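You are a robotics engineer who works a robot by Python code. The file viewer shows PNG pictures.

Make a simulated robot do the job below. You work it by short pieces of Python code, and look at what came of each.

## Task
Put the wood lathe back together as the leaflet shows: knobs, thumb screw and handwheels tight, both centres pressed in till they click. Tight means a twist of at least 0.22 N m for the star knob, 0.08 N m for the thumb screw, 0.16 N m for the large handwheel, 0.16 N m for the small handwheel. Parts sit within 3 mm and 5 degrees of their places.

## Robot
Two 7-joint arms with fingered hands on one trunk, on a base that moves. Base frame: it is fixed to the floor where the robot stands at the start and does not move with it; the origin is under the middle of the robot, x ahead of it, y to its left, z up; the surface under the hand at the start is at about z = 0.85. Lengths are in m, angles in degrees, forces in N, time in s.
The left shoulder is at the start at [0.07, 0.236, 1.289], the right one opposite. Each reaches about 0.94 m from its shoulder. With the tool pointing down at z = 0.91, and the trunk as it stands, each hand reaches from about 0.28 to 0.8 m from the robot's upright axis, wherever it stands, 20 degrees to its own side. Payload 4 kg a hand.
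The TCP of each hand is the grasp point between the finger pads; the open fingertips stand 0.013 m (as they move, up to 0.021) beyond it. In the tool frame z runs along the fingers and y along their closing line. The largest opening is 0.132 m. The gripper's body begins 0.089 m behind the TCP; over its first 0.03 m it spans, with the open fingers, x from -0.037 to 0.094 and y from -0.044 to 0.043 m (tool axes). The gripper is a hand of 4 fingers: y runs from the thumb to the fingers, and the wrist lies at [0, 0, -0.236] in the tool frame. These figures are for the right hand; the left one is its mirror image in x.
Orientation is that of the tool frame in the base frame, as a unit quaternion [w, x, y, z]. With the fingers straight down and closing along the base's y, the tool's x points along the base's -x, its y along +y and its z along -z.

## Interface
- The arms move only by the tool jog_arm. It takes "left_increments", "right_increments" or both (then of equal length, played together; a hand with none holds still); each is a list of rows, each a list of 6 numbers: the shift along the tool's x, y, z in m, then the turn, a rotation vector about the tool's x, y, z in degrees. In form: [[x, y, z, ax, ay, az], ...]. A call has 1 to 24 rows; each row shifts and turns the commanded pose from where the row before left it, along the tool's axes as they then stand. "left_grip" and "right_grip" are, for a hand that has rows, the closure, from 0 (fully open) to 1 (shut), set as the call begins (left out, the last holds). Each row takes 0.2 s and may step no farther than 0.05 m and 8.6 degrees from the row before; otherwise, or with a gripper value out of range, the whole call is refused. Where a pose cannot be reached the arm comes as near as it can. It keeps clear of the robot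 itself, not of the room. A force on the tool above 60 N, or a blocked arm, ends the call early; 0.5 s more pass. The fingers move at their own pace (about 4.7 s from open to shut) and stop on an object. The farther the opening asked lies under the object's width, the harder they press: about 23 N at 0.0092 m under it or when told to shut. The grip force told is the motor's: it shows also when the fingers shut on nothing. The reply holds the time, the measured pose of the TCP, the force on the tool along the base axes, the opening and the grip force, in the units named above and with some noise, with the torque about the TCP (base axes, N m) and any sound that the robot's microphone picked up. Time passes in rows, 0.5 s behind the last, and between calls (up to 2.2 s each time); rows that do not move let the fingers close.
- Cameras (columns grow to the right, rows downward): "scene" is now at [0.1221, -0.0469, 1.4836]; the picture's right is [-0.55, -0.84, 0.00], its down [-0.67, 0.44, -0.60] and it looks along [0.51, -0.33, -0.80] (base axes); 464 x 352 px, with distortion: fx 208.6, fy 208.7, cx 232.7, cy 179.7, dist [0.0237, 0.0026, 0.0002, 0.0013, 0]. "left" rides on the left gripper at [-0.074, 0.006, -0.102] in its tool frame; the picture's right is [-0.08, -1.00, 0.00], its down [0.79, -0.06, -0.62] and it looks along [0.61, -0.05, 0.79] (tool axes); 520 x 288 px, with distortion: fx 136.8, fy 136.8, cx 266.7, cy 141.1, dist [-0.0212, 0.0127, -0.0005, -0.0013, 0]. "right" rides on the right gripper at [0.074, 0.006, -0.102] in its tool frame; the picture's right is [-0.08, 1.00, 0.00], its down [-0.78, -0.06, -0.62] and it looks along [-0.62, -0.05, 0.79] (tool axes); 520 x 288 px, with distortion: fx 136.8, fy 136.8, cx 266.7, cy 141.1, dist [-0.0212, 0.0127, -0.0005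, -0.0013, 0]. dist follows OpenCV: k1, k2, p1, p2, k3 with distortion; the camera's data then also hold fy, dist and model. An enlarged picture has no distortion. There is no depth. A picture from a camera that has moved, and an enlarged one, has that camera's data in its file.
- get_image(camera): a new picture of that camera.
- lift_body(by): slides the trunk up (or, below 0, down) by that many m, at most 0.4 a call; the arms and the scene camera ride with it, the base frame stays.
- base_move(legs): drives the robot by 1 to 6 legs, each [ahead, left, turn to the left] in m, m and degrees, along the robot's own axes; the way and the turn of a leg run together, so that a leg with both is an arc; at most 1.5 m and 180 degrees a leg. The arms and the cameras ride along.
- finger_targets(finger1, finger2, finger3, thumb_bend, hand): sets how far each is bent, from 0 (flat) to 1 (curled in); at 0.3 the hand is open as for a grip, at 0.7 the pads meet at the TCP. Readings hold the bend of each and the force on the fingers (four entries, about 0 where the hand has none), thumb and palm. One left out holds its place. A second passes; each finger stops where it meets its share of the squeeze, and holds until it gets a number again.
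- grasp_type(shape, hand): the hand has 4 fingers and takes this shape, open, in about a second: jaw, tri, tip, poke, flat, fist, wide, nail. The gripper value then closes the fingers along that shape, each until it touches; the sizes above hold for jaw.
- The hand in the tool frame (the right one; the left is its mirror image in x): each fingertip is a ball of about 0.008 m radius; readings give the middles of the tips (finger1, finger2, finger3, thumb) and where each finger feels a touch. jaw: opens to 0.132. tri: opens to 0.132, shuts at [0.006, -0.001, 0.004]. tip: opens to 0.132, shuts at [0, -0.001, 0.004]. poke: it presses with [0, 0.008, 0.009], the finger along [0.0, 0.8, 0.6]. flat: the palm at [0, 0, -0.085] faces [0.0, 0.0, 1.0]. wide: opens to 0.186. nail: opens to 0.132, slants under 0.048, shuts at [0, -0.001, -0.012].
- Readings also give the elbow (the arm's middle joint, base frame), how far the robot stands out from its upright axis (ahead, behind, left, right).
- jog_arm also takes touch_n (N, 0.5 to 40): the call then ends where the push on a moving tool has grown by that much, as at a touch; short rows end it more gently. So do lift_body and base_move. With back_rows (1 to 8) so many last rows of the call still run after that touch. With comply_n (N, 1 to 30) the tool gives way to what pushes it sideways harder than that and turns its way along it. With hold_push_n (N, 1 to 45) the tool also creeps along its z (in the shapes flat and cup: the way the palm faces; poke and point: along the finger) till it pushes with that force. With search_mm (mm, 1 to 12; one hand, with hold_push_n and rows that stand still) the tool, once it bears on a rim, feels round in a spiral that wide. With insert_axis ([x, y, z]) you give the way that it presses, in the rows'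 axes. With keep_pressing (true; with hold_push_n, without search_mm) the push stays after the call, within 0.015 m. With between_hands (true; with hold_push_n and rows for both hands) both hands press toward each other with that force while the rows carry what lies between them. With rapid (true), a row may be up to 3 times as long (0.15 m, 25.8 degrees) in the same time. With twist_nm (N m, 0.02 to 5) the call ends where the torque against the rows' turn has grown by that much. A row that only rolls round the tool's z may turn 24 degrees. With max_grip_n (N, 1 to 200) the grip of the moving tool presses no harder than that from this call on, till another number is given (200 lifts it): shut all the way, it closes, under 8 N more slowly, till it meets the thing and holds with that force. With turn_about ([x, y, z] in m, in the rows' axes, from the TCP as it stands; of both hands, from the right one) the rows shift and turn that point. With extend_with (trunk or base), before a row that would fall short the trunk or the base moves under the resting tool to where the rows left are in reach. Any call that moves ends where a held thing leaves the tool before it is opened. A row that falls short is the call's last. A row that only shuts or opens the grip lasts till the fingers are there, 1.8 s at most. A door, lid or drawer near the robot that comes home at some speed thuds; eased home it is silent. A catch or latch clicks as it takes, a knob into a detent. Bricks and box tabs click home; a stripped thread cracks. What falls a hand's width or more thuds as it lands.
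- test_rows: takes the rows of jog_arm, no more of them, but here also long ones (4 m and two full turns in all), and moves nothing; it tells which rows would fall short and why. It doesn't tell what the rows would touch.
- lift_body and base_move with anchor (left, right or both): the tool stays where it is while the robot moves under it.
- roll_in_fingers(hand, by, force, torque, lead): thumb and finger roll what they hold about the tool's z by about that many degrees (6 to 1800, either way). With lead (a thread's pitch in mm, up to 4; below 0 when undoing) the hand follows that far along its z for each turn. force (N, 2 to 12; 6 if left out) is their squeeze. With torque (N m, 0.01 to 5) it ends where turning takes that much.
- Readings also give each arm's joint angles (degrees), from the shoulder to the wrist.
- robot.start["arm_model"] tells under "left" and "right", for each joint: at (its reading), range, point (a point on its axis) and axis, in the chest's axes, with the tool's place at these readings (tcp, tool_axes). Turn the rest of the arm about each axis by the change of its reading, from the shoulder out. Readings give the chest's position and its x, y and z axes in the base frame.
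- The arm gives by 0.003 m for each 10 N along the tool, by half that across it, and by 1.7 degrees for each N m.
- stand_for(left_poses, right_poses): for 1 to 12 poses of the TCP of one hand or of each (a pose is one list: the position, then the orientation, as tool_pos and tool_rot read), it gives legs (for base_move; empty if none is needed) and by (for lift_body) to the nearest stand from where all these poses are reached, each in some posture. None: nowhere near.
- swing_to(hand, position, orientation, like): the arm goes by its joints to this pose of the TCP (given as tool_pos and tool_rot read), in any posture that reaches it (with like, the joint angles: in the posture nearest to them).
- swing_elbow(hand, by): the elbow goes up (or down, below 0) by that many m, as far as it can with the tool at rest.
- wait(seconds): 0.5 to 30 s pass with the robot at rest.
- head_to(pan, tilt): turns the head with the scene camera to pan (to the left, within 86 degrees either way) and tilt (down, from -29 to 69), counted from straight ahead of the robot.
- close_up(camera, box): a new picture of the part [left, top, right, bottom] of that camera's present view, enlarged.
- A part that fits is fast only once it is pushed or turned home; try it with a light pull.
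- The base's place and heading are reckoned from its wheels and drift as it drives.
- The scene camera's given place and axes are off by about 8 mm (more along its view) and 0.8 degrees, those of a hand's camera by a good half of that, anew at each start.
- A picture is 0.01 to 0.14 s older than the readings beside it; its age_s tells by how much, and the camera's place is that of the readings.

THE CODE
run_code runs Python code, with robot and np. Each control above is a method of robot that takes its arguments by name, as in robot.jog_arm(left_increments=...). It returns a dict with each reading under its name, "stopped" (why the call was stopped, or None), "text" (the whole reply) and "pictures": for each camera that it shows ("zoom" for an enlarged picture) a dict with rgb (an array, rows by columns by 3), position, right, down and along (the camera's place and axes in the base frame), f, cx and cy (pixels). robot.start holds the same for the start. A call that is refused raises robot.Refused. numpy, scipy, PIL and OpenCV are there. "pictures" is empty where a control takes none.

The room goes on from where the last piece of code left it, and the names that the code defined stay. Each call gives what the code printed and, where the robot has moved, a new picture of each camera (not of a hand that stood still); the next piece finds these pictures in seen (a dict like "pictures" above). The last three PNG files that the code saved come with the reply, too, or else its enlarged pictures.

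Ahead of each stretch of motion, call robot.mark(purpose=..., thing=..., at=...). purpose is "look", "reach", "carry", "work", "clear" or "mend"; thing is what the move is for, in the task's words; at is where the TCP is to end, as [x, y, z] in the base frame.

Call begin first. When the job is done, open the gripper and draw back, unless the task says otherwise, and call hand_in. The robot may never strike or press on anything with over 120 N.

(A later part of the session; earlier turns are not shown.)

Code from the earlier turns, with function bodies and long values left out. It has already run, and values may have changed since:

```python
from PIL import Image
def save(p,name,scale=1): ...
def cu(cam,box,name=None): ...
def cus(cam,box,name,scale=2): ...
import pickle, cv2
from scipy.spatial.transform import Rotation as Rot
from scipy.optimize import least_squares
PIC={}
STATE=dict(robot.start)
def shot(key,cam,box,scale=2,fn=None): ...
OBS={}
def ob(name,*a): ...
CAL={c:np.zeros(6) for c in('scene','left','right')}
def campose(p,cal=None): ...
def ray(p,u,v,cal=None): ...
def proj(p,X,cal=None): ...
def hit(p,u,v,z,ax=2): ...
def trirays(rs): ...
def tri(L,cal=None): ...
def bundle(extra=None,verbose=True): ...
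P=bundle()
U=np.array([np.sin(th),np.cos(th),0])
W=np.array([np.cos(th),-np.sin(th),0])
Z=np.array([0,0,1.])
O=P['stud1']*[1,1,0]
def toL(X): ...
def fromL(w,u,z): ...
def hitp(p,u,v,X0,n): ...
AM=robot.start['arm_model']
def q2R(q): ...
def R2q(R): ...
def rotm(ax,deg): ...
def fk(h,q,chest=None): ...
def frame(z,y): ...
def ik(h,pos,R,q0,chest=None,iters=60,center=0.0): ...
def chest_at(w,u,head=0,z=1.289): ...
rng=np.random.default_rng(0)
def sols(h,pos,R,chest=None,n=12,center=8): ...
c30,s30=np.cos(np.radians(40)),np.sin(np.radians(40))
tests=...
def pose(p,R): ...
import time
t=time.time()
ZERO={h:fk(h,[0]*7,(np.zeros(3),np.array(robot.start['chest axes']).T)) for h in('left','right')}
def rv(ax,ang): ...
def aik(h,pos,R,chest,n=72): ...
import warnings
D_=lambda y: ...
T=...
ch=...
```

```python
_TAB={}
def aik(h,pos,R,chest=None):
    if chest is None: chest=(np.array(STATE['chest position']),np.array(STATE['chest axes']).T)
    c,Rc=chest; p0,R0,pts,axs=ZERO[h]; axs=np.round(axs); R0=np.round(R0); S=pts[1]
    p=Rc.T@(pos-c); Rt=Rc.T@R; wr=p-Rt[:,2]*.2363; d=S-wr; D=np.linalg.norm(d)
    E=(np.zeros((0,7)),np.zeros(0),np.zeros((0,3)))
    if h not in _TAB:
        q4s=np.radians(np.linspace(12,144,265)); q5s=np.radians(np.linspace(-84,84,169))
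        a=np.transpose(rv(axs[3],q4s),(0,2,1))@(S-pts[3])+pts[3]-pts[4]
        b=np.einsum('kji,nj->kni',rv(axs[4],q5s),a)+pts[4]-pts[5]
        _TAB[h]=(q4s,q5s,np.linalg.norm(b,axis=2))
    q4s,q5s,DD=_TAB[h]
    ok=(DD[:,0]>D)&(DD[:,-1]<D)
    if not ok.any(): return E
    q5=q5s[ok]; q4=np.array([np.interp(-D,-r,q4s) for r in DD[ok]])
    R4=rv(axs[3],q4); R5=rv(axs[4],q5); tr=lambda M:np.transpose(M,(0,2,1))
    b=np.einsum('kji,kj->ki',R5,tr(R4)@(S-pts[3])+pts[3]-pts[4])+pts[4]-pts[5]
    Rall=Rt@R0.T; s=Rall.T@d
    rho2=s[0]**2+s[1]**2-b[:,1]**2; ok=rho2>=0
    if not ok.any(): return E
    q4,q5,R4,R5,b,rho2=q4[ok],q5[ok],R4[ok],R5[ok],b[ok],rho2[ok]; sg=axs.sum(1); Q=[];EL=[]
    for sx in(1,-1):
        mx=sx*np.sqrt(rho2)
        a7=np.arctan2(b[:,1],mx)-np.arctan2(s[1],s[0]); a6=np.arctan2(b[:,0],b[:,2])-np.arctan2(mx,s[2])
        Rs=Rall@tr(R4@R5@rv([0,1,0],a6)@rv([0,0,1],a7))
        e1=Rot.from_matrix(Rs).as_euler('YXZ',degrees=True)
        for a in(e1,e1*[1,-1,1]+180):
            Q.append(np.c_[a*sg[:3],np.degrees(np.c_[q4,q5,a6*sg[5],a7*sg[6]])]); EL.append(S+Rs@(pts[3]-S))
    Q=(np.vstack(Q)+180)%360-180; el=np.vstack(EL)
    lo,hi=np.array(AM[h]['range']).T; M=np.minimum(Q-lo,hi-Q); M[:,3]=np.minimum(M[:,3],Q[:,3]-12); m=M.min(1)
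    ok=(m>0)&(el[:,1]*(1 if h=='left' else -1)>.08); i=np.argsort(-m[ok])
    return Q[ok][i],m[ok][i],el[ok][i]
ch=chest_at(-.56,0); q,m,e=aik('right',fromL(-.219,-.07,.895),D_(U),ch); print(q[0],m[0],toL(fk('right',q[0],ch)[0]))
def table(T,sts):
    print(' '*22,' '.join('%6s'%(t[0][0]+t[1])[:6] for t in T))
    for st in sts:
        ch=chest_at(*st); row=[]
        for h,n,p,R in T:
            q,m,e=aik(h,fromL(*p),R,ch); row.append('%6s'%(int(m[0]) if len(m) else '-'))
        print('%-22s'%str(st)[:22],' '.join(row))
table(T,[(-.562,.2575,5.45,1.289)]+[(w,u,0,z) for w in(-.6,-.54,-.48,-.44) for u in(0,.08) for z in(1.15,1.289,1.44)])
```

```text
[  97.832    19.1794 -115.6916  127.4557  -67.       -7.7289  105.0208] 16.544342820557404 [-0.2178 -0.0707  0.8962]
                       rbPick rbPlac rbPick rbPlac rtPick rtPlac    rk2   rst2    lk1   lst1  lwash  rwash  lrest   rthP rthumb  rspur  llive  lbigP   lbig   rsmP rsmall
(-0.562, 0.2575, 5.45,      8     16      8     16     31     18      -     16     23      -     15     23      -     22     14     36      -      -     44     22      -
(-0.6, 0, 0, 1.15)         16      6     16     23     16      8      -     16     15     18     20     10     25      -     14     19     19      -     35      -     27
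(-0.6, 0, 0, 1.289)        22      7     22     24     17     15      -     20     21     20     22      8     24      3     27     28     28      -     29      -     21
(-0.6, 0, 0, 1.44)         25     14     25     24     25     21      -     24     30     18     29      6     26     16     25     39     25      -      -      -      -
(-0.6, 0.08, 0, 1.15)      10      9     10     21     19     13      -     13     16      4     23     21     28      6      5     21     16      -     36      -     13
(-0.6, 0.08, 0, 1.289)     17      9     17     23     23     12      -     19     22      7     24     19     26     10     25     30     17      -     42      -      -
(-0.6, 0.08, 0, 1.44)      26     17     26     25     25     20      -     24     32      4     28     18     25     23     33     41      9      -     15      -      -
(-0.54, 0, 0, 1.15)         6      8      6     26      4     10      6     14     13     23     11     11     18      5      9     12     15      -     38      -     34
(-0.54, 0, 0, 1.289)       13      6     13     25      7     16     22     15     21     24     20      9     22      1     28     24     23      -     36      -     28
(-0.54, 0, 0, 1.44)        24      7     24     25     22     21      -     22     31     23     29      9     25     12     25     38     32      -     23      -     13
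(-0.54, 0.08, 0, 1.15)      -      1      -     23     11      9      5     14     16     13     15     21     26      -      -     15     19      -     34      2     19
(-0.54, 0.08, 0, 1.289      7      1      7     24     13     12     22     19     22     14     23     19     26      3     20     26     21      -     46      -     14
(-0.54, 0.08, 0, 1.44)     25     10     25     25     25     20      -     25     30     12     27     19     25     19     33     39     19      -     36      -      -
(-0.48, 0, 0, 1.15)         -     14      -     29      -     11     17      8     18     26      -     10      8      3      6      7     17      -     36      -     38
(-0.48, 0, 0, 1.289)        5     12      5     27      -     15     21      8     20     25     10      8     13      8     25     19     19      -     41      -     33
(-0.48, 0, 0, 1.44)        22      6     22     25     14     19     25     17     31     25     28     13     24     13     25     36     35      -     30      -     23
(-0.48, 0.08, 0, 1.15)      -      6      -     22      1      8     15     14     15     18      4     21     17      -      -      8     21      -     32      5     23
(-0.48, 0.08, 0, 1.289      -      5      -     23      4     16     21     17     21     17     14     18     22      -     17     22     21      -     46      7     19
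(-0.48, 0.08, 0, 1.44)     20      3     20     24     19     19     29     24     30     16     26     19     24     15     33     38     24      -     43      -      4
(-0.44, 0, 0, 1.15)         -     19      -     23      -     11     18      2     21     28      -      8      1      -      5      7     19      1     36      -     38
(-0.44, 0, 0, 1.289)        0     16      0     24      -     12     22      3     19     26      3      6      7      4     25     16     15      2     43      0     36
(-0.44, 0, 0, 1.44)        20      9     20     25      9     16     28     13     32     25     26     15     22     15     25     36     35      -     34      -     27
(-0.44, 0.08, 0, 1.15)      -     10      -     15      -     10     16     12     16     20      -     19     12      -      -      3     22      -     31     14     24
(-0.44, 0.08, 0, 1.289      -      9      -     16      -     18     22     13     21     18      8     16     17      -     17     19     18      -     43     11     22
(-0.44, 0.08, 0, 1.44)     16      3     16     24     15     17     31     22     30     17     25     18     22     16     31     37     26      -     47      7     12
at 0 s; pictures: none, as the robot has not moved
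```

```python
def yaw(a): return frame(-Z,W*np.cos(np.radians(a))+U*np.sin(np.radians(a)))   # tool y at angle a from W
def yawtable(L,st):
    ch=chest_at(*st); A=list(range(-180,180,30)); print(st); print(' '*14,' '.join('%4d'%a for a in A))
    for h,n,p in L:
        row=[];row2=[]
        for a in A:
            q,m,e=aik(h,fromL(*p),yaw(a),ch); k=np.where(q[:,1]<85)[0]
            row.append('%4s'%(int(m[k[0]]) if len(k) else '-')); row2.append('%4s'%(int(q[k[0],6]) if len(k) else '-'))
        print('%-14s'%(h[0]+' '+n),' '.join(row),'| j7',' '.join(row2))
L=[(h,n,p) for n,p in[('bpick',(-.219,-.07,.9)),('bplace',(-.0615,0,.98)),('w1',(-.149,.198,.875)),('w2',(-.149,.148,.875)),('st1',(0,0,.975)),('st2',(0,-.172,.975)),('rest',(-.149,.07,.93)),('thumb',(-.149,-.1145,.9))] for h in('left','right')]
L+=[('right','tpick',(-.1935,-.32,.96)),('right','tplace',(0,-.255,1.05)),('right','k2',(.176,-.189,.885)),('left','k1',(.013,.381,.885))]
yawtable(L,(-.54,.04,0,1.40)); yawtable(L,(-.51,.04,0,1.42))
```

```text
(-0.54, 0.04, 0, 1.4)
               -180 -150 -120  -90  -60  -30    0   30   60   90  120  150
l bpick          12   12   12   12   12   10    8   12   12   12   12   12 | j7   12   42   72  102  132  161 -163 -137 -107  -77  -47  -17
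r bpick          22   22   22   22   22   22    7   19   22   22   22   22 | j7    2  -27  -57  -87 -117 -147   25  152  122   92   62   32
l bplace         22   22   22   22   22   22    6   21   22   22   22   22 | j7   -1   28   58   88  118  148 -165 -150 -121  -91  -61  -31
r bplace         25   25   25   25   25   19    5   25   25   25   25   25 | j7   -4  -34  -64  -94 -124 -152  166  145  115   85   55   25
l w1             25   25   25   25   25   25   13   11   25   25   25   25 | j7  -15   14   44   74  104  134  158 -160 -135 -105  -75  -45
r w1              7    7    7    7    7    7    7    7    7    7    7    7 | j7 -141  -40  158  128   98   68   38    8  -21  -51  -81 -111
l w2             25   25   25   25   25   25   10   16   25   25   25   25 | j7   -8   21   51   81  111  141   21 -155 -128  -98  -68  -38
r w2             14   14   14   14   14   14   13   14   14   14   14   14 | j7   -2  -32  -62  -92 -122 -152   42  147  117   87   57   27
l st1            19   19   19   19   19   19   11   15   19   19   19   19 | j7  -13   16   46   76  106  136  160 -155 -133 -103  -73  -43
r st1            24   24   24   24   24   14   12   24   24   24   24   24 | j7  -13  -43  -73 -103 -133 -157  159  136  106   76   46   16
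l st2             -    -    -    -    -    -    -    -    -    -    -    - | j7    -    -    -    -    -    -    -    -    -    -    -    -
r st2            23   23   23   23   21    2   22   23   23   23   23   23 | j7  -30  -60  -90 -120 -150  169  149  119   89   59   29    0
l rest           24   24   24   24   24   19    6   24   24   24   24   24 | j7    5   35   65   95  125  152 -165 -144 -114  -84  -54  -24
r rest           23   23   23   23   23   23   10   16   23   23   23   23 | j7    8  -21  -51  -81 -111 -141 -161  155  128   98   68   38
l thumb           8    8    8    8    8    8    8    8    8    8    8    7 | j7 -148 -118  -88  -58  -28    1   31   61   91  121  151  -35
r thumb          24   24   24   24   24   13   10   24   24   24   24   24 | j7  -12  -42  -72 -102 -132 -158  161  137  107   77   47   17
r tpick          19   19   19   19   10    8   19   19   19   19   19   19 | j7  -42  -72 -102 -132 -161 -160  137  107   77   47   17  -12
r tplace         19   19   19   19   15    5   19   19   19   19   19   19 | j7  -38  -68  -98 -128 -156  166  141  111   81   51   21   -8
r k2              1    5    5    5    5    5    5    5    5    5    5    5 | j7 -170  150  120   90   60   30    0  -29  -59  -89 -119 -149
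l k1             27   27   27   27   27   27   27   20   13   27   27   27 | j7  -52  -22    7   37   67   97  127  151   48 -142 -112  -82
(-0.51, 0.04, 0, 1.42)
               -180 -150 -120  -90  -60  -30    0   30   60   90  120  150
l bpick          11   11   11   11   11   10   10   11   11   11   11   11 | j7   14   44   74  104  134   27   57 -135 -105  -75  -45  -15
r bpick          21   21   21   21   21   21   11   18   21   21   21   21 | j7    4  -25  -55  -85 -115 -145   28  153  124   94   64   34
l bplace         22   22   22   22   22   21    7   22   22   22   22   22 | j7    1   31   61   91  121  150 -164 -148 -118  -88  -58  -28
r bplace         25   25   25   25   25   21    2   24   25   25   25   25 | j7   -1  -31  -61  -91 -121 -150 -169  147  118   88   58   28
l w1             26   26   26   26   26   26   14   14   26   26   26   26 | j7  -15   14   44   74  104  134   15   45 -135 -105  -75  -45
r w1              9    9    9    9    9    9    9    9    9    9    9    9 | j7 -136 -161  161  133  103   73   43   13  -16  -46  -76 -106
l w2             25   25   25   25   25   25   13   17   25   25   25   25 | j7   -7   22   52   82  112  142   23 -154 -127  -97  -67  -37
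r w2             15   14   15   15   15   15   15   15   15   15   15   15 | j7 -133 -156  156  136  106   76   46   16  -13  -43  -73 -103
l st1            20   20   20   20   20   20    9   17   20   20   20   20 | j7   -9   20   50   80  110  140  162 -153 -129  -99  -69  -39
r st1            25   25   25   25   25   15   10   25   25   25   25   25 | j7  -11  -41  -71 -101 -131 -156  161  138  108   78   48   18
l st2             -    -    -    -    -    -    -    -    -    -    -    - | j7    -    -    -    -    -    -    -    -    -    -    -    -
r st2            24   24   24   24   23    2   21   24   24   24   24   24 | j7  -28  -58  -88 -118 -148 -169  150  121   91   61   31    1
l rest           24   24   24   24   24   17    8   24   24   24   24   24 | j7    8   38   68   98  128  154 -163 -141 -111  -81  -51  -21
r rest           23   23   23   23   23   23   11   14   23   23   23   23 | j7   11  -18  -48  -78 -108 -138 -160  157  131  101   71   41
l thumb          10   10   10   10   10   10   10   10   10   10   10    9 | j7 -143 -113  -83  -53  -23    6   36   66   96  126  156 -161
r thumb          25   25   25   25   25   13   10   25   25   25   25   25 | j7  -11  -41  -71 -101 -131 -158   14  138  108   78   48   18
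r tpick          17   17   17   17    9    8   17   17   17   17   17   17 | j7  -45  -75 -105 -135 -133  163  134  104   74   44   14  -15
r tplace         19   19   19   19   16    3   19   19   19   19   19   19 | j7  -35  -65  -95 -125 -155  168  144  114   84   54   24   -5
r k2             19   22   24   24   24   24   24   24   24   24   24   24 | j7 -151  149  132  102   72   42   12  -17  -47  -77 -107 -137
l k1             29   29   29   29   29   29   29   20   14   29   29   29 | j7  -52  -22    7   37   67   97  127  151   47 -142 -112  -82
at 0 s; pictures: none, as the robot has not moved
```

```python
def tool(h,st=None):
    st=st or STATE
    return np.array(st[h+'_tool_pos']),q2R(st[h+'_tool_rot'])
def circ(c,n,r,k=60):
    n=np.asarray(n,float);n=n/np.linalg.norm(n); a=np.cross(n,[.3,.5,.81]);a/=np.linalg.norm(a);b=np.cross(n,a)
    t=np.linspace(0,2*np.pi,k)[:,None]; return c+r*(np.cos(t)*a+np.sin(t)*b)
def ball(key,c,r):
    o,_=campose(PIC[key]); d=c-o; D=np.linalg.norm(d); return circ(c-d/D*r*r/D,d,r*np.sqrt(1-r*r/D/D))
def tips(key,h):
    st=PIC[key]['state']; p,R=tool(h,st); return [ball(key,p+R@np.array(t),.008) for t in st[h+'_fingertips']]
def draw(key,curves,fn=None,gain=1.0,col=(0,255,0)):
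    im=(255*(PIC[key]['rgb']/255.)**(1/gain)).astype(np.uint8).copy()
    for c in curves:
        c=np.asarray(c); uv=proj(key,c)
        if c.ndim==1: cv2.drawMarker(im,tuple(int(round(a)) for a in uv),(255,0,255),cv2.MARKER_CROSS,11,1)
        else: cv2.polylines(im,[np.round(np.clip(uv,-3000,3000)*16).astype(np.int32)],False,col,1,cv2.LINE_AA,4)
    Image.fromarray(im).save(fn or key+'.png')
shot('r0t','right',[150,80,420,230]); draw('r0t',tips('r0t','right'),gain=1.6)
shot('l0t','left',[130,70,400,220]); draw('l0t',tips('l0t','left'),gain=1.6)
shot('s0t','scene',[270,50,350,115]); draw('s0t',tips('s0t','right'),gain=1.3)
```

```text
at 0 s; pictures: r0t.png, l0t.png, s0t.png
```

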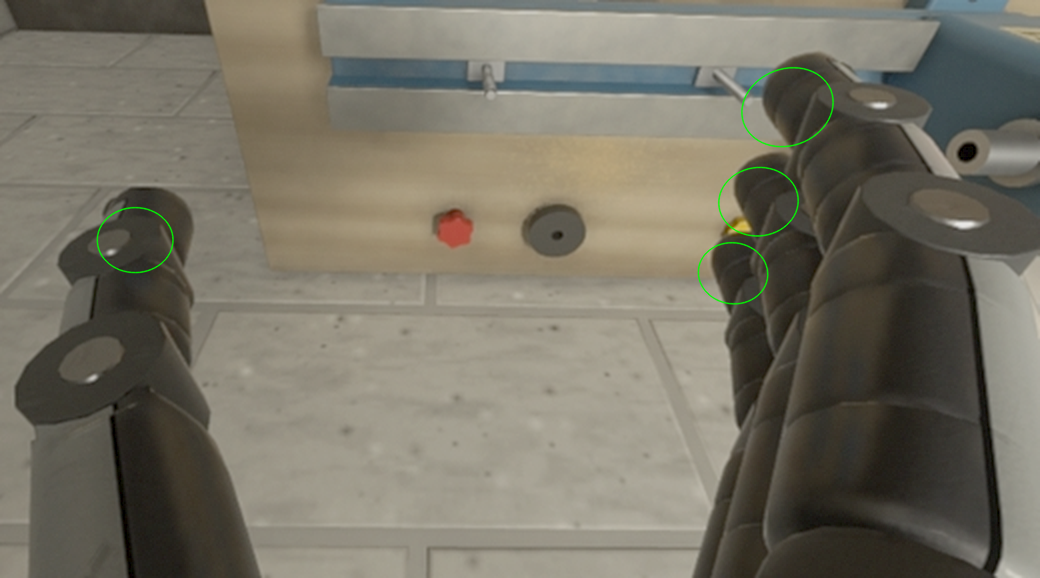

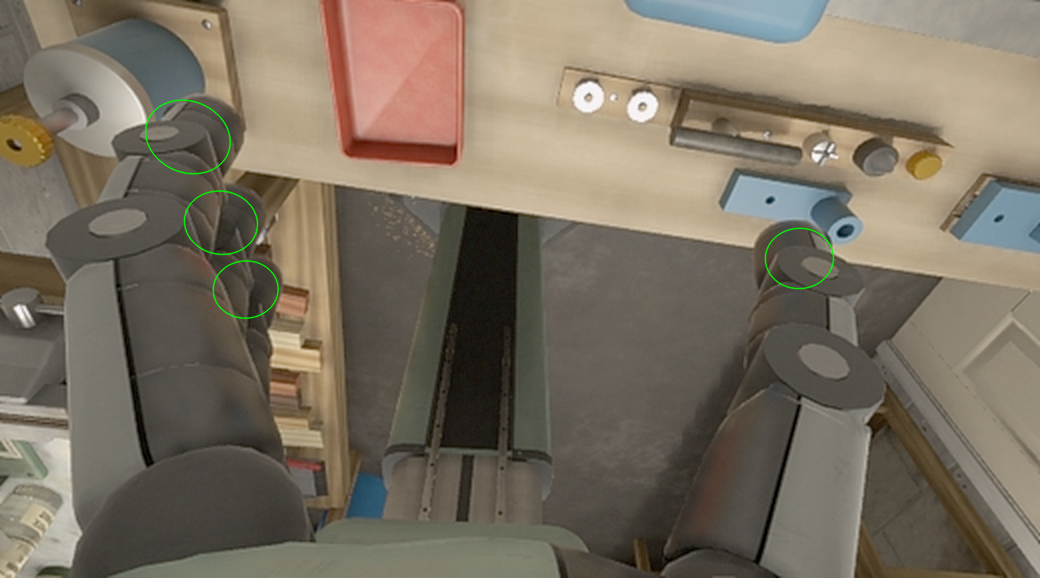

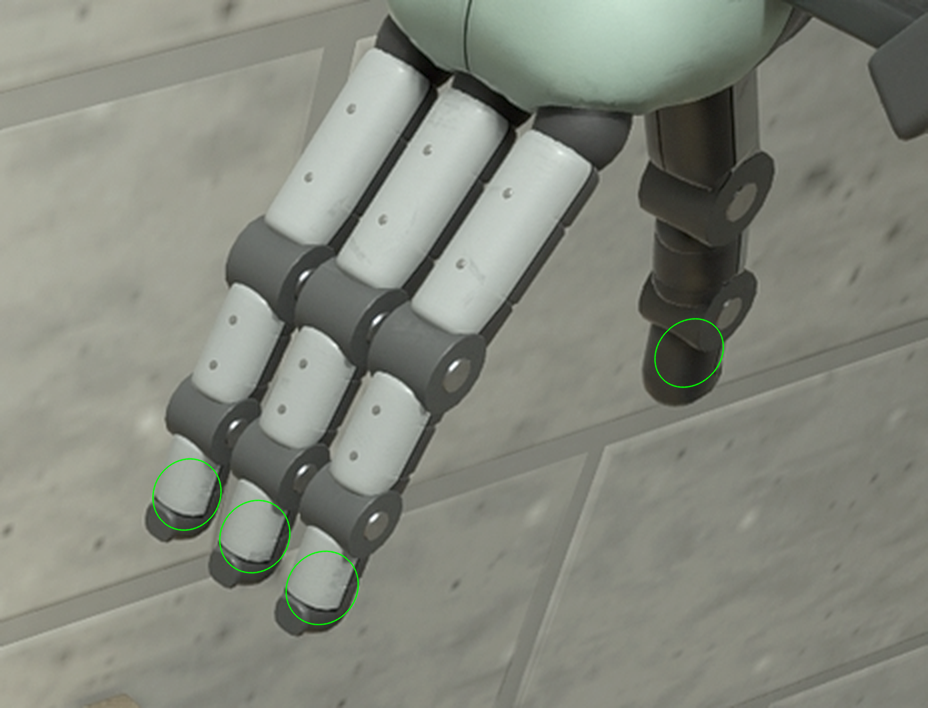

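```python
def grid(im,step=50):
    im=im.copy()
    for x in range(0,im.shape[1],step):
        for y in range(0,im.shape[0],step): cv2.circle(im,(x,y),1,(255,255,0),-1)
    return im
shot('r0t1','right',[325,88,435,150]); draw('r0t1',[],gain=1.7)
shot('r0t2','right',[145,115,235,165]); draw('r0t2',[],gain=1.7)
shot('r0t3','right',[300,115,390,165]); draw('r0t3',[],gain=1.7)
for k in ['r0a','r0t1','r0t2']: print(PIC[k]['position'],PIC[k]['right'],PIC[k]['along'])
r=robot.get_image(camera='right'); print(r['text'],r.keys())
```

```text
[ 0.3783 -0.4989  1.2939] [0.0771 0.997  0.0021] [ 0.6139 -0.0459 -0.788 ]
[ 0.3783 -0.4989  1.2939] [0.0771 0.997  0.0021] [ 0.6139 -0.0459 -0.788 ]
[ 0.3783 -0.4989  1.2939] [0.0771 0.997  0.0021] [ 0.6139 -0.0459 -0.788 ]
taken dict_keys(['stopped', 'text', 'taken', 'pictures'])
at 0 s; pictures: r0t1.png, r0t2.png, r0t3.png
```

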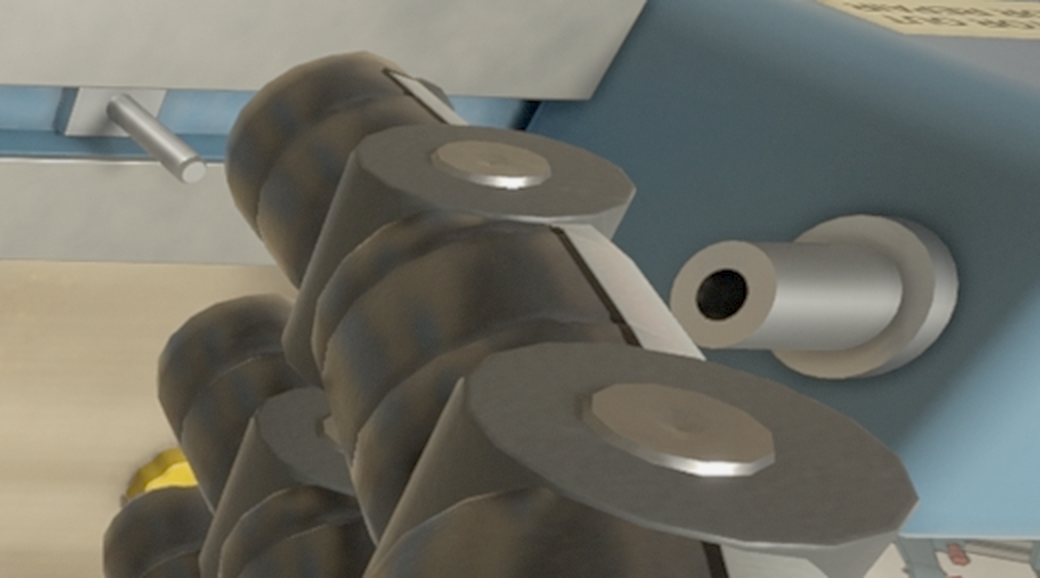

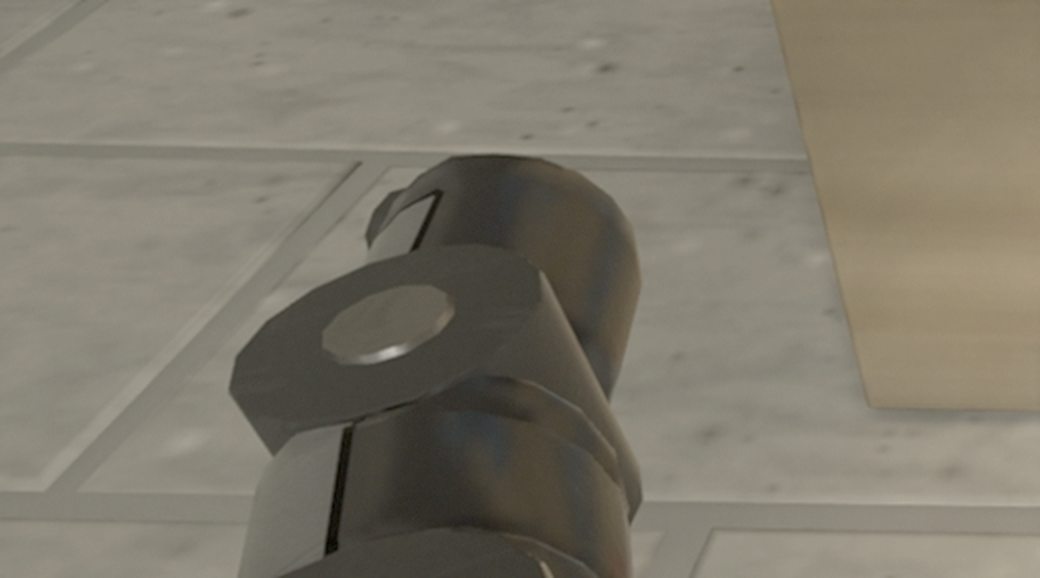

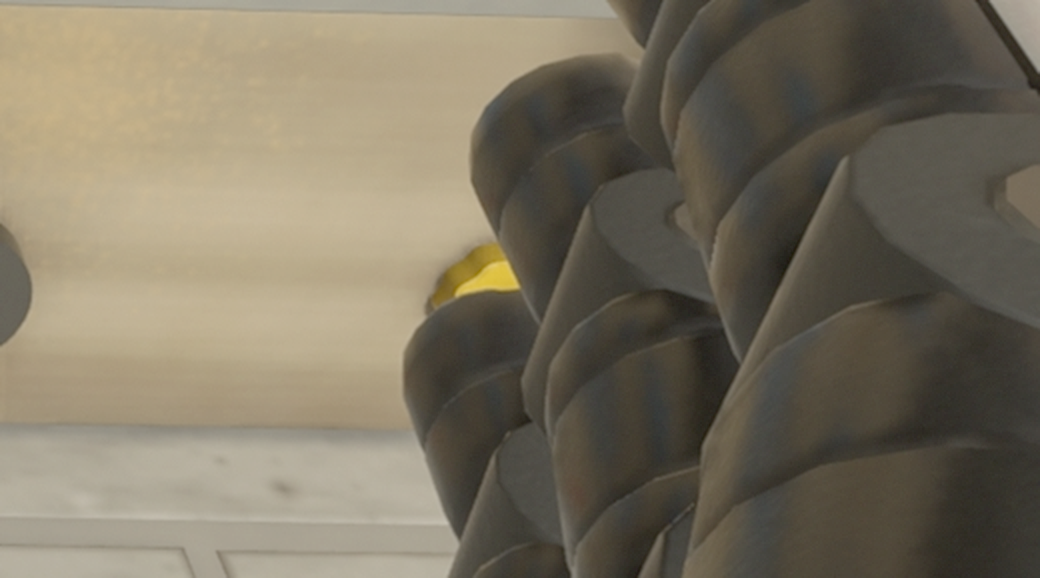

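```python
shot('l0t1','left',[125,90,245,157]); draw('l0t1',[],gain=1.5)
shot('l0t2','left',[290,115,380,165]); draw('l0t2',[],gain=1.5)
shot('s0t2','scene',[70,100,180,180]); draw('s0t2',tips('s0t2','left'),gain=1.5)
```

```text
at 0 s; pictures: l0t1.png, l0t2.png, s0t2.png
```

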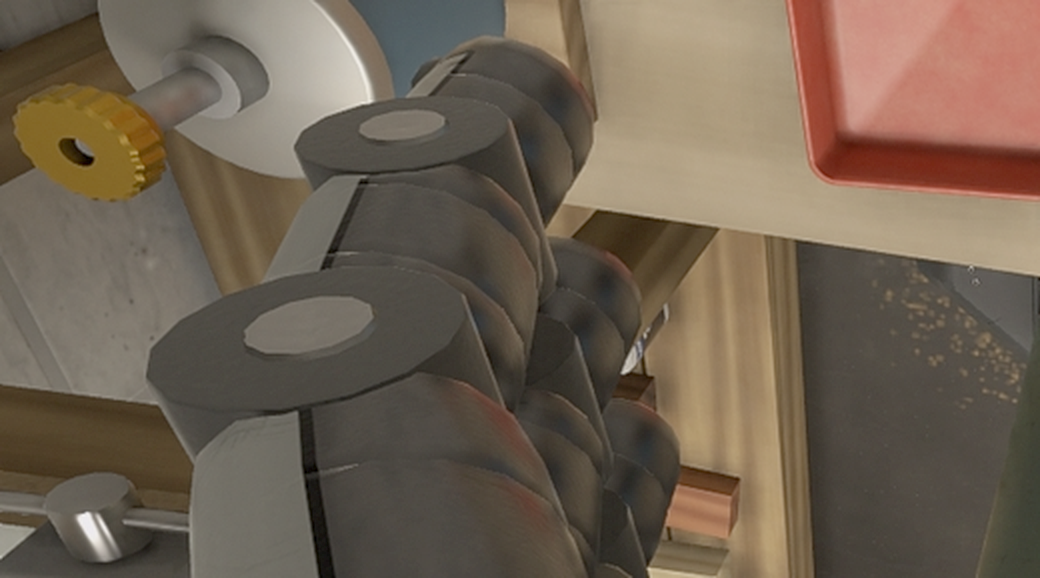

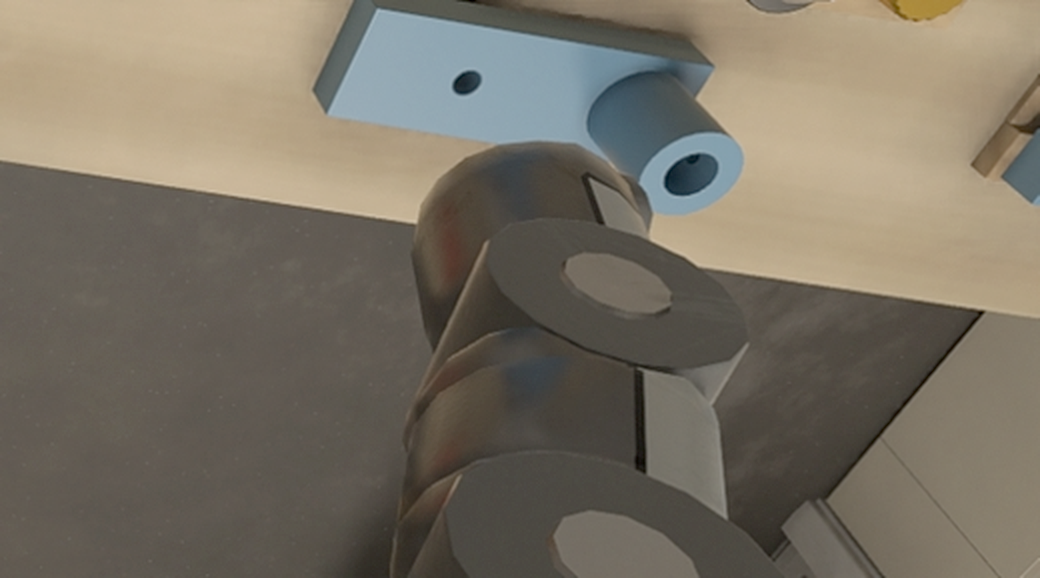

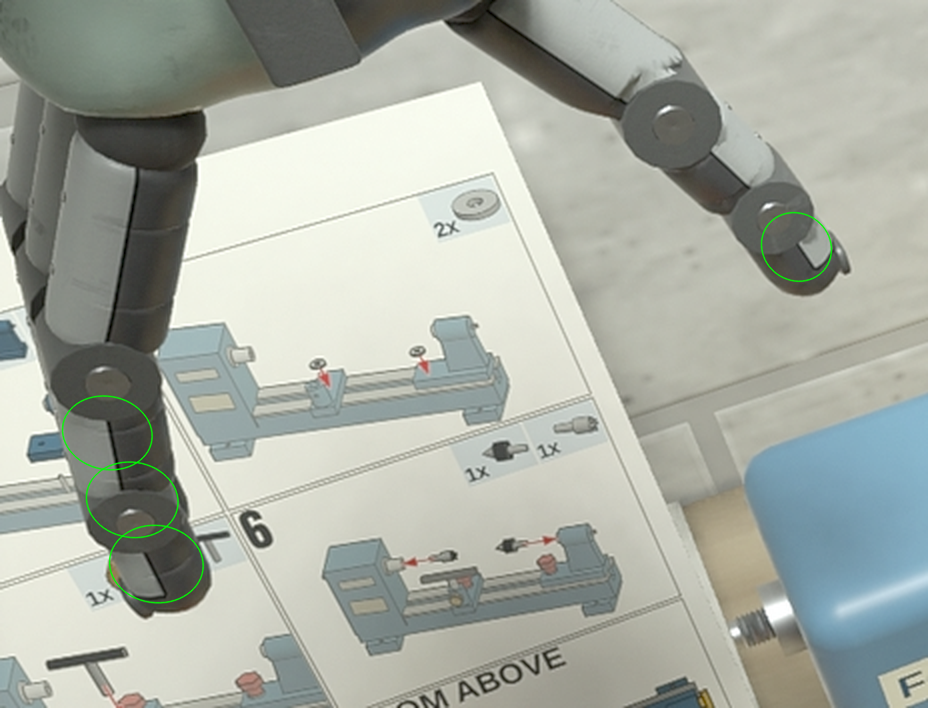

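```python
EP=0; EPT={0:np.zeros(3)}; VN={}
for p in PIC.values(): p['ep']=0
_shot0=shot
def shot(key,cam,box,scale=2,fn=None):
    p=_shot0(key,cam,box,scale,fn); p['ep']=EP; return p
def vid(p): return (p['cam'],p['ep'])+tuple(np.round(np.r_[p['position'],p['along']],4))
SIL=[]
def sil(key,h,tip,pts):
    p,R=tool(h,PIC[key]['state']); c=p+R@np.array(tip)
    for u,v in pts: SIL.append((key,u,v,c,len(pts)))
F1,F2,F3,TH=[.023,.074,.005],[0,.074,.005],[-.023,.074,.005],[0,-.076,.004]
sil('r0t1','right',F1,[(226,158),(233,125),(252,95),(285,70),(322,56),(360,52)])
sil('r0t3','right',F2,[(471,150),(485,108),(525,75),(570,58),(612,54)])
sil('r0t3','right',F3,[(403,375),(413,337),(440,308),(480,293)])
sil('r0t2','right',TH,[(450,158),(495,155),(545,161),(590,180),(625,215),(640,262)])
sil('l0t1','left',F3,[(480,37),(520,43),(560,63),(587,95),(595,130)])
sil('l0t1','left',F2,[(570,238),(605,252),(630,275),(641,310)])
sil('l0t1','left',F1,[(625,400),(655,408),(675,435),(680,455)])
sil('l0t2','left',TH,[(413,255),(422,205),(445,172),(485,151),(540,142),(580,148)])
sil('s0t','right',F1,[(275,608),(280,622),(320,629),(340,618)]); sil('s0t','right',F2,[(210,560),(214,573),(255,580)])
sil('s0t','right',F3,[(146,518),(150,530),(185,536)]); sil('s0t','right',TH,[(642,370),(650,395),(675,405),(700,397),(715,372)])
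sil('s0t2','left',TH,[(765,265),(780,287),(805,295),(828,285)]); sil('s0t2','left',F1,[(180,612),(200,598),(209,575)])
def rawpose(p):
    R=np.array([p['right'],p['down'],p['along']]).T; A,_,B=np.linalg.svd(R); return np.array(p['position']),A@B
def rod(v): return cv2.Rodrigues(np.asarray(v,float))[0]
def campose(p,cal=None,ept=None,vn=None):
    c=(cal or CAL)[p['cam']]+(VN if vn is None else vn).get(vid(p),0); o,R=rawpose(p); o,R=o+R@c[:3],R@rod(c[3:])
    if p['ep']!=EP:
        e=(ept or EPT)[p['ep']]; Rz=rod([0,0,e[2]]); c0=np.array([.45,-.3,0]); o=Rz@(o-c0)+c0+[e[0],e[1],0]; R=Rz@R
    return o,R
SIGV=np.r_[[.0004]*3,[np.radians(.1)]*3]
def bundle(extra=None,verbose=True,show=None):
    global P
    names=[n for n in OBS if len({vid(PIC[k]) for k,_,_ in OBS[n]})>1]; cams=['scene','left','right']
    views={}
    for n in names:
        for k,_,_ in OBS[n]: views.setdefault(vid(PIC[k]),PIC[k])
    V=list(views); eps=[e for e in EPT if e!=EP]; nv=len(V); i1=19; i2=i1+3*len(eps); i3=i2+6*nv
    def dirc(k,u,v): p=PIC[k]; d=np.array([(u-p['cx'])/p['f'],(v-p['cy'])/p['f'],1]); return d/np.linalg.norm(d)
    oi=[(i,V.index(vid(PIC[k])),dirc(k,u,v)) for i,n in enumerate(names) for k,u,v in OBS[n]]
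    pi=np.array([o[0] for o in oi]); vi=np.array([o[1] for o in oi]); dc=np.array([o[2] for o in oi])
    vo=np.array([rawpose(views[v])[0] for v in V]); vR=np.array([rawpose(views[v])[1] for v in V]); vc=np.array([cams.index(v[0]) for v in V]); ve=np.array([eps.index(v[1]) if v[1]!=EP else len(eps) for v in V])
    sc=np.array([cams.index(PIC[s[0]]['cam']) for s in SIL]); sd=np.array([dirc(*s[:3]) for s in SIL]); sp=np.array([(s[3]-rawpose(PIC[s[0]])[0])@rawpose(PIC[s[0]])[1] for s in SIL]); sw=np.array([.0004*np.sqrt(s[4]/2) for s in SIL])
    sig=np.array([np.r_[.0045,.0045,.007,[np.radians(.5)]*3]*s for s in(1,.55,.55)]); c0=np.array([.45,-.3,0])
    x0=np.concatenate([CAL[c] for c in cams]+[[.008]]+[EPT[e] for e in eps]+[VN.get(v,np.zeros(6)) for v in V]+[tri(OBS[n])[0] for n in names])
    def res(x):
        cal=x[:18].reshape(3,6); E=np.vstack([x[i1:i2].reshape(-1,3),np.zeros((1,3))]); vn=x[i2:i3].reshape(-1,6); X=x[i3:].reshape(-1,3)
        c=cal[vc]+vn; o=vo+np.einsum('nij,nj->ni',vR,c[:,:3]); R=vR@Rot.from_rotvec(c[:,3:]).as_matrix()
        Rz=rv([0,0,1],E[ve,2]); o=np.einsum('nij,nj->ni',Rz,o-c0)+c0+E[ve]*[1,1,0]; R=Rz@R
        w=X[pi]-o[vi]; d=np.einsum('nij,nj->ni',R[vi],dc); r1=np.cross(w,d)/np.hypot(.00015,.0005*np.linalg.norm(w,axis=1))[:,None]
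        d=Rot.from_rotvec(cal[sc,3:]).apply(sd); r2=(np.linalg.norm(np.cross(sp-cal[sc,:3],d),axis=1)-x[18])/sw
        r=[(cal/sig).ravel(),[(x[18]-.008)/.0003],(E/.03).ravel(),(vn/SIGV).ravel(),r1.ravel(),r2]
        if extra: r.append(extra(dict(zip(names,X))))
        res.r2=r2*sw
        return np.concatenate(r)
    s=least_squares(res,x0,loss='soft_l1',f_scale=2,x_scale=.001,max_nfev=30); x=s.x; res(x)
    for i,c in enumerate(cams): CAL[c]=x[6*i:6*i+6]
    for i,e in enumerate(eps): EPT[e]=x[i1+3*i:i1+3*i+3]
    for i,v in enumerate(V): VN[v]=x[i2+6*i:i2+6*i+6]
    P=dict(zip(names,x[i3:].reshape(-1,3))); setframe()
    if verbose:
        for c in cams: print(c,(CAL[c][:3]*1000).round(1),np.degrees(CAL[c][3:]).round(2))
        print('tip r',x[18],'sil rms',res.r2.std(),'cost',s.cost,'EPT',EPT,'O',O,'th',np.degrees(np.arctan2(U[0],U[1])))
        for v in V[-5:]: print(v[:2],(VN[v][:3]*1000).round(1),np.degrees(VN[v][3:]).round(2))
        for n in names:
            e=np.round([1000*np.linalg.norm(np.cross(P[n]-o,d)) for o,d in [ray(*q) for q in OBS[n]]],1)
            if show is None or n in show or e.max()>.9: print(n,toL(P[n]),e)
def setframe():
    global O,U,W
    d=(P['footL']-P['footR'])+(P['rs0']-P['rs1'])*.3+(P['stud1']-P['stud2'])*.5; d[2]=0
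    U=d/np.linalg.norm(d); W=np.cross(U,Z); O=P['stud1']*[1,1,0]
def level(X): return np.array([X['footL'][2]-X['footR'][2],X['stud1'][2]-X['stud2'][2],X['bedFR'][2]-X['bedBR'][2],X['tA'][2]-X['tB'][2],X['peg1'][2]-X['peg2'][2]])/.0002
bundle(level)
```

```text
scene [ -4.8  -1.9 -17.6] [-0.02 -0.2  -0.12]
left [ 3.4  3.2 -9.4] [ 0.5  -0.12  0.04]
right [-4.3 -0.1  3.7] [ 0.22  0.13 -0.56]
tip r 0.008456246145873338 sil rms 0.0004915199344204959 cost 49.593289450533824 EPT {0: array([0., 0., 0.])} O [ 0.5376 -0.3121  0.    ] th 5.323729642284621
('scene', 0) [-0.  -0.1 -0. ] [ 0.02 -0.02 -0.01]
('right', 0) [ 0.  -0.1 -0.1] [0.03 0.04 0.05]
('left', 0) [ 0.  -0.1  0. ] [ 0.09 -0.01 -0.09]
stud2 [ 0.0001 -0.1734  0.9567] [0.1 0.3 0.4 0.2]
stud1 [0.     0.     0.9568] [0.2 0.1 0. ]
footR [-0.0509 -0.2512  0.873 ] [0.8 0.3 0.2]
footL [-0.0508  0.1903  0.873 ] [0.1 0.3 0.2]
rs1 [-0.1504  0.0351  0.8822] [0.1 0.  0.  0.1]
rs0 [-0.1503  0.1754  0.8543] [0.1 0.1]
livetip [-0.1505 -0.0651  0.9218] [0.3 0.1 0.1]
thumbtop [-0.1506 -0.1151  0.8966] [0.7 0.3 0.5]
bedFR [-0.0448 -0.2904  0.9227] [0.5 0.7 0.2 0.5]
bedFRi [-0.0114 -0.2911  0.9228] [0.3 0.1 0. ]
bedBRi [ 0.0115 -0.2905  0.9237] [0. 0.]
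bedBR [ 0.045  -0.2915  0.9227] [0.3 0.1]
bhole [-0.2208 -0.0077  0.8658] [0. 0.]
bsock [-0.2213 -0.07    0.9058] [0.2 0.2 0.1]
bA [-0.2003  0.0336  0.865 ] [0.1 0.1]
bB [-0.2412  0.0342  0.8646] [0.1 0.1]
thole [-0.1956 -0.2409  0.8759] [0.2 0.1 0.1]
tA [-0.1643 -0.22    0.8757] [0. 0.]
tB [-0.2273 -0.2202  0.8757] [0.5 0.4]
tquill [-0.1959 -0.2838  0.9585] [0. 0.]
peg1 [-0.1501  0.2005  0.8683] [0.1 0.1]
peg2 [-0.1503  0.1505  0.8683] [0.1 0. ]
bigw [ 0.1826 -0.0869  0.8715] [0.4 0.1]
knob2 [ 0.177  -0.1905  0.8767] [0.8 0.2]
rackRF [-0.1686 -0.1402  0.8822] [0.1 0. ]
rackRB [-0.1325 -0.1403  0.8815] [0.3 0.1 0.2]
at 0 s; pictures: none, as the robot has not moved
```

```python
LOG=[]
def do(r,h=None,full=False):
    STATE.update({k:v for k,v in r.items() if k!='pictures'}); LOG.append({k:v for k,v in r.items() if k!='pictures'})
    if full: print(r['text']); return r
    known=set(robot.start.keys())
    ex=[l for l in r['text'].split('\n') if l.split(':')[0] not in known]
    print('t',r.get('time_s'),'stopped:',r['stopped'],ex)
    for hh in([h] if isinstance(h,str) else (h or [])):
        p,R=tool(hh); M=np.array([W,U,Z])
        print(' ',hh,'L',toL(p),'z',(M@R[:,2]).round(3),'y',(M@R[:,1]).round(3),'F',(M@STATE[hh+'_wrist_force']).round(1),'M',(M@STATE[hh+'_moment']).round(2),'w',STATE[hh+'_width'],'g',STATE[hh+'_grip_force'],STATE[hh+'_finger forces'],'q',np.round(STATE[hh+'_joint angles']).astype(int))
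    return r
def mark(purpose,thing,at): robot.mark(purpose=purpose,thing=thing,at=[float(a) for a in at])
mark('reach','tool rest base',fromL(-.221,-.07,.98))
do(robot.lift_body(by=.13))
x,y,hd=STATE['robot x, y, heading']; tgt=fromL(-.512,.05,0); turn=-5.33-hd
d=rotm(Z,-hd-turn/2)@(tgt-[x,y,0])
do(robot.base_move(legs=[[float(d[0]),float(d[1]),float(turn)]]),full=True); print(tgt)
EP=1; EPT[1]=np.zeros(3)
do(robot.head_to(pan=0,tilt=56),['left','right'])
```

```text
t 2.1 stopped: None []
time_s: 4.6
left_tool_pos: [0.5113, -0.3062, 1.3519]
left_tool_rot: [-0.001, 0.051, 0.999, 0.003]
left_wrist_force: [0.0, -0.4, -0.2]
left_moment: [0.0, 0.06, 0.01]
left_width: 0.1321
left_grip_force: 0.1
left_shape: jaw
left_bend: [0.3, 0.3, 0.3, 0.3]
left_finger forces: [0.0, 0.0, 0.0, 0.1, 0.1, 0.1]
left_fingertips: [[-0.0227, 0.0744, 0.0041], [0.0005, 0.0739, 0.005], [0.0225, 0.0732, 0.0051], [-0.0004, -0.0761, 0.0043]]
left_joint angles: [140.5, 2.0, -114.6, 89.1, -68.8, 50.8, -94.4]
left_elbow: [0.3569, -0.0368, 1.68]
right_tool_pos: [0.4312, -0.7735, 1.3201]
right_tool_rot: [-0.001, 0.052, 0.999, 0.002]
right_wrist_force: [-0.1, 0.3, -0.2]
right_moment: [0.02, -0.03, 0.01]
right_width: 0.1322
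right_grip_force: 0.1
right_shape: jaw
right_bend: [0.3, 0.3, 0.3, 0.3]
right_finger forces: [0.0, 0.1, 0.0, 0.1, 0.0, 0.0]
right_fingertips: [[0.023, 0.0737, 0.0055], [0.0, 0.0739, 0.0043], [-0.0232, 0.0744, 0.005], [-0.0006, -0.0759, 0.0034]]
right_joint angles: [-11.4, 135.5, 5.7, 97.4, -72.8, 42.6, 21.4]
right_elbow: [0.1322, -0.7136, 1.6591]
trunk travel left (down, up): [-0.898, 0.042]
robot x, y, heading: [0.028, -0.2253, -5.9]
stands out: [0.585, 0.288, 0.3, 0.594]
chest position: [0.0367, -0.2288, 1.4176]
chest axes: [[0.9948, -0.1014, -0.0034], [0.1014, 0.9948, 0.0036], [0.003, -0.004, 1.0]]
head pan, tilt: [-33.2, 52.7]
[ 0.0324 -0.2148  0.    ]
t 6.0 stopped: None []
  left L [-0.027   0.0042  1.3509] z [-0.002  0.004 -1.   ] y [0.009 1.    0.004] F [ 0.  -0.4 -0.5] M [-0.    0.04  0.  ] w 0.1321 g 0.1 [0.0, 0.0, 0.0, 0.0, 0.0, 0.1] q [ 140    2 -115   89  -69   51  -94]
  right L [-0.0644 -0.4682  1.321 ] z [-0.002 -0.    -1.   ] y [ 0.009  1.    -0.   ] F [ 0.1 -0.5  0.5] M [ 0.02  0.02 -0.02] w 0.1322 g 0.1 [0.1, 0.1, 0.1, 0.1, 0.0, 0.0] q [-11 136   6  97 -73  43  21]
at 6 s; pictures: scene, right, left
```

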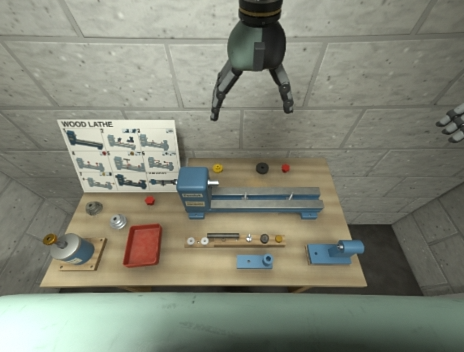

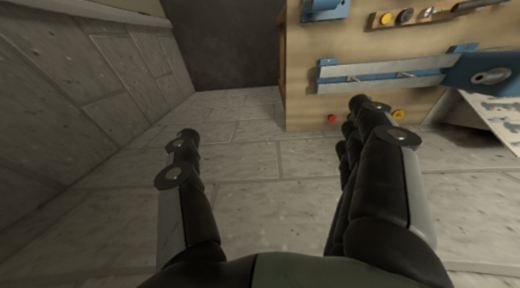

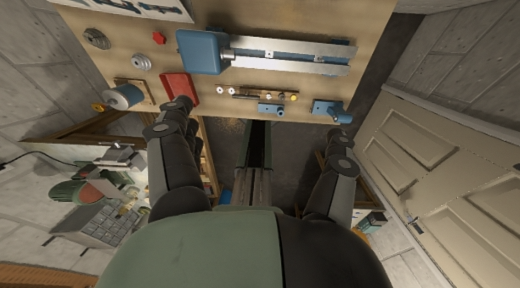

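```python
shot('s1a','scene',[180,208,258,266]); shot('s1b','scene',[232,218,310,276]); shot('s1c','scene',[238,158,328,226])
```

```text
at 6 s; pictures: s1a.png, s1b.png, s1c.png
```

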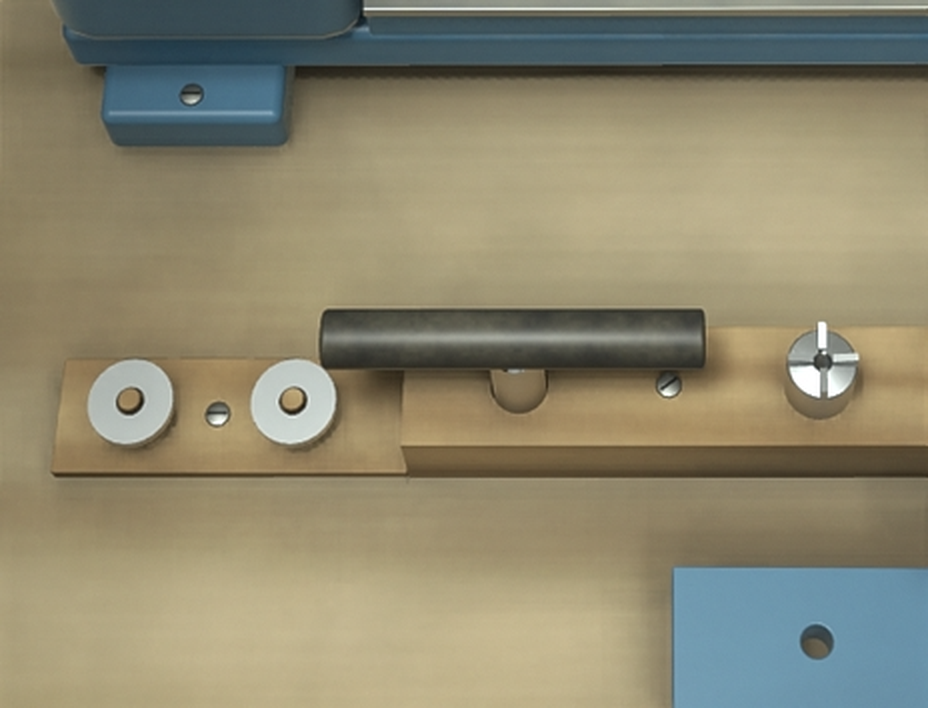

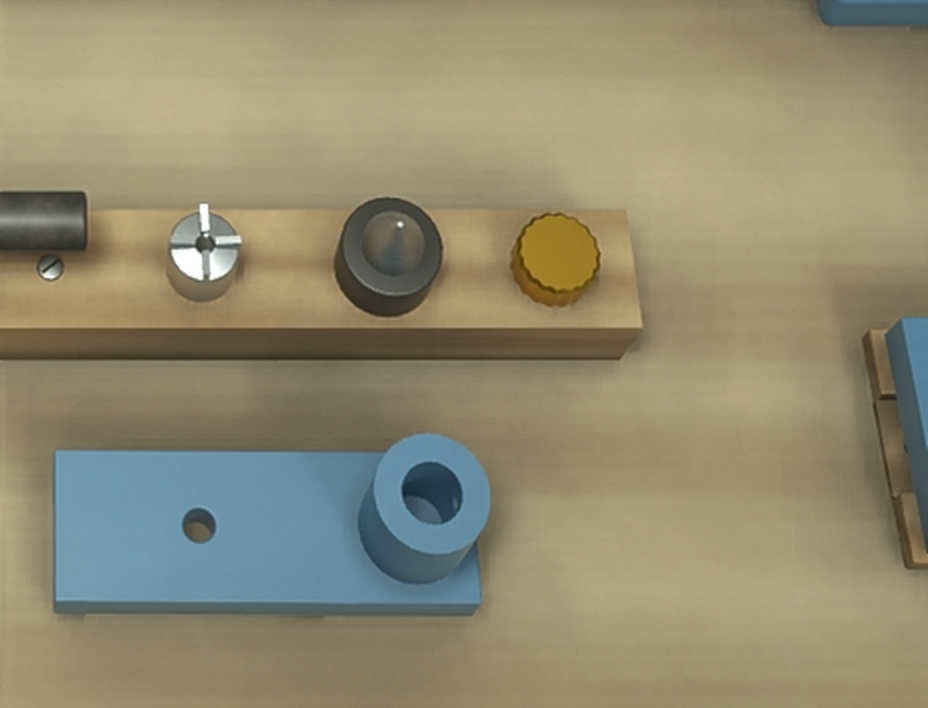

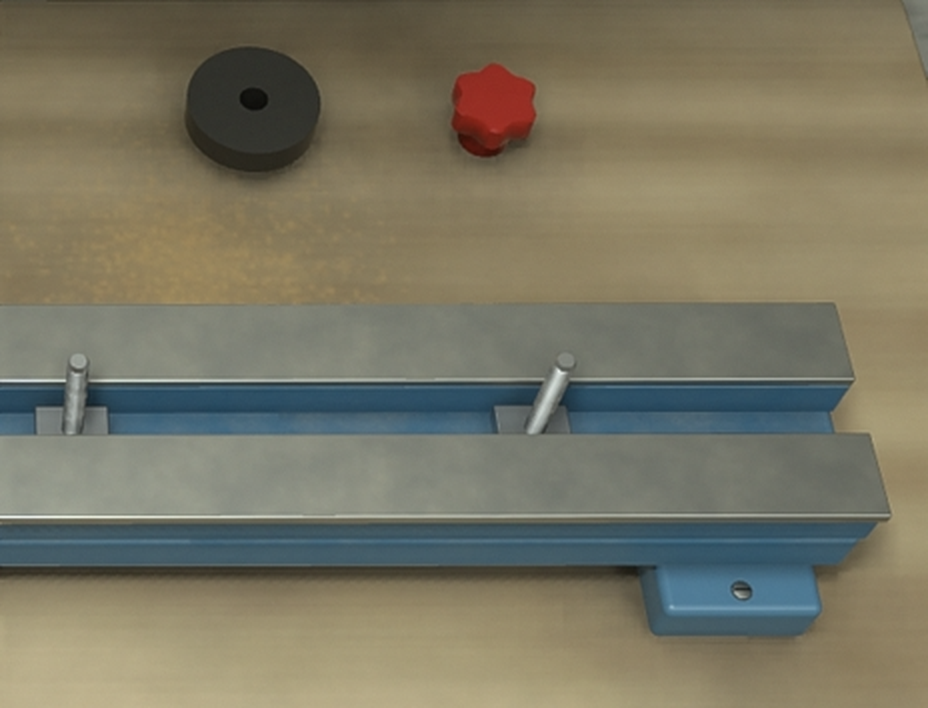

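```python
shot('s1d','scene',[295,210,373,268]); shot('s1e','scene',[140,152,230,220]); shot('s1f','scene',[56,116,184,198],scale=3)
```

```text
at 6 s; pictures: s1d.png, s1e.png, s1f.png
```

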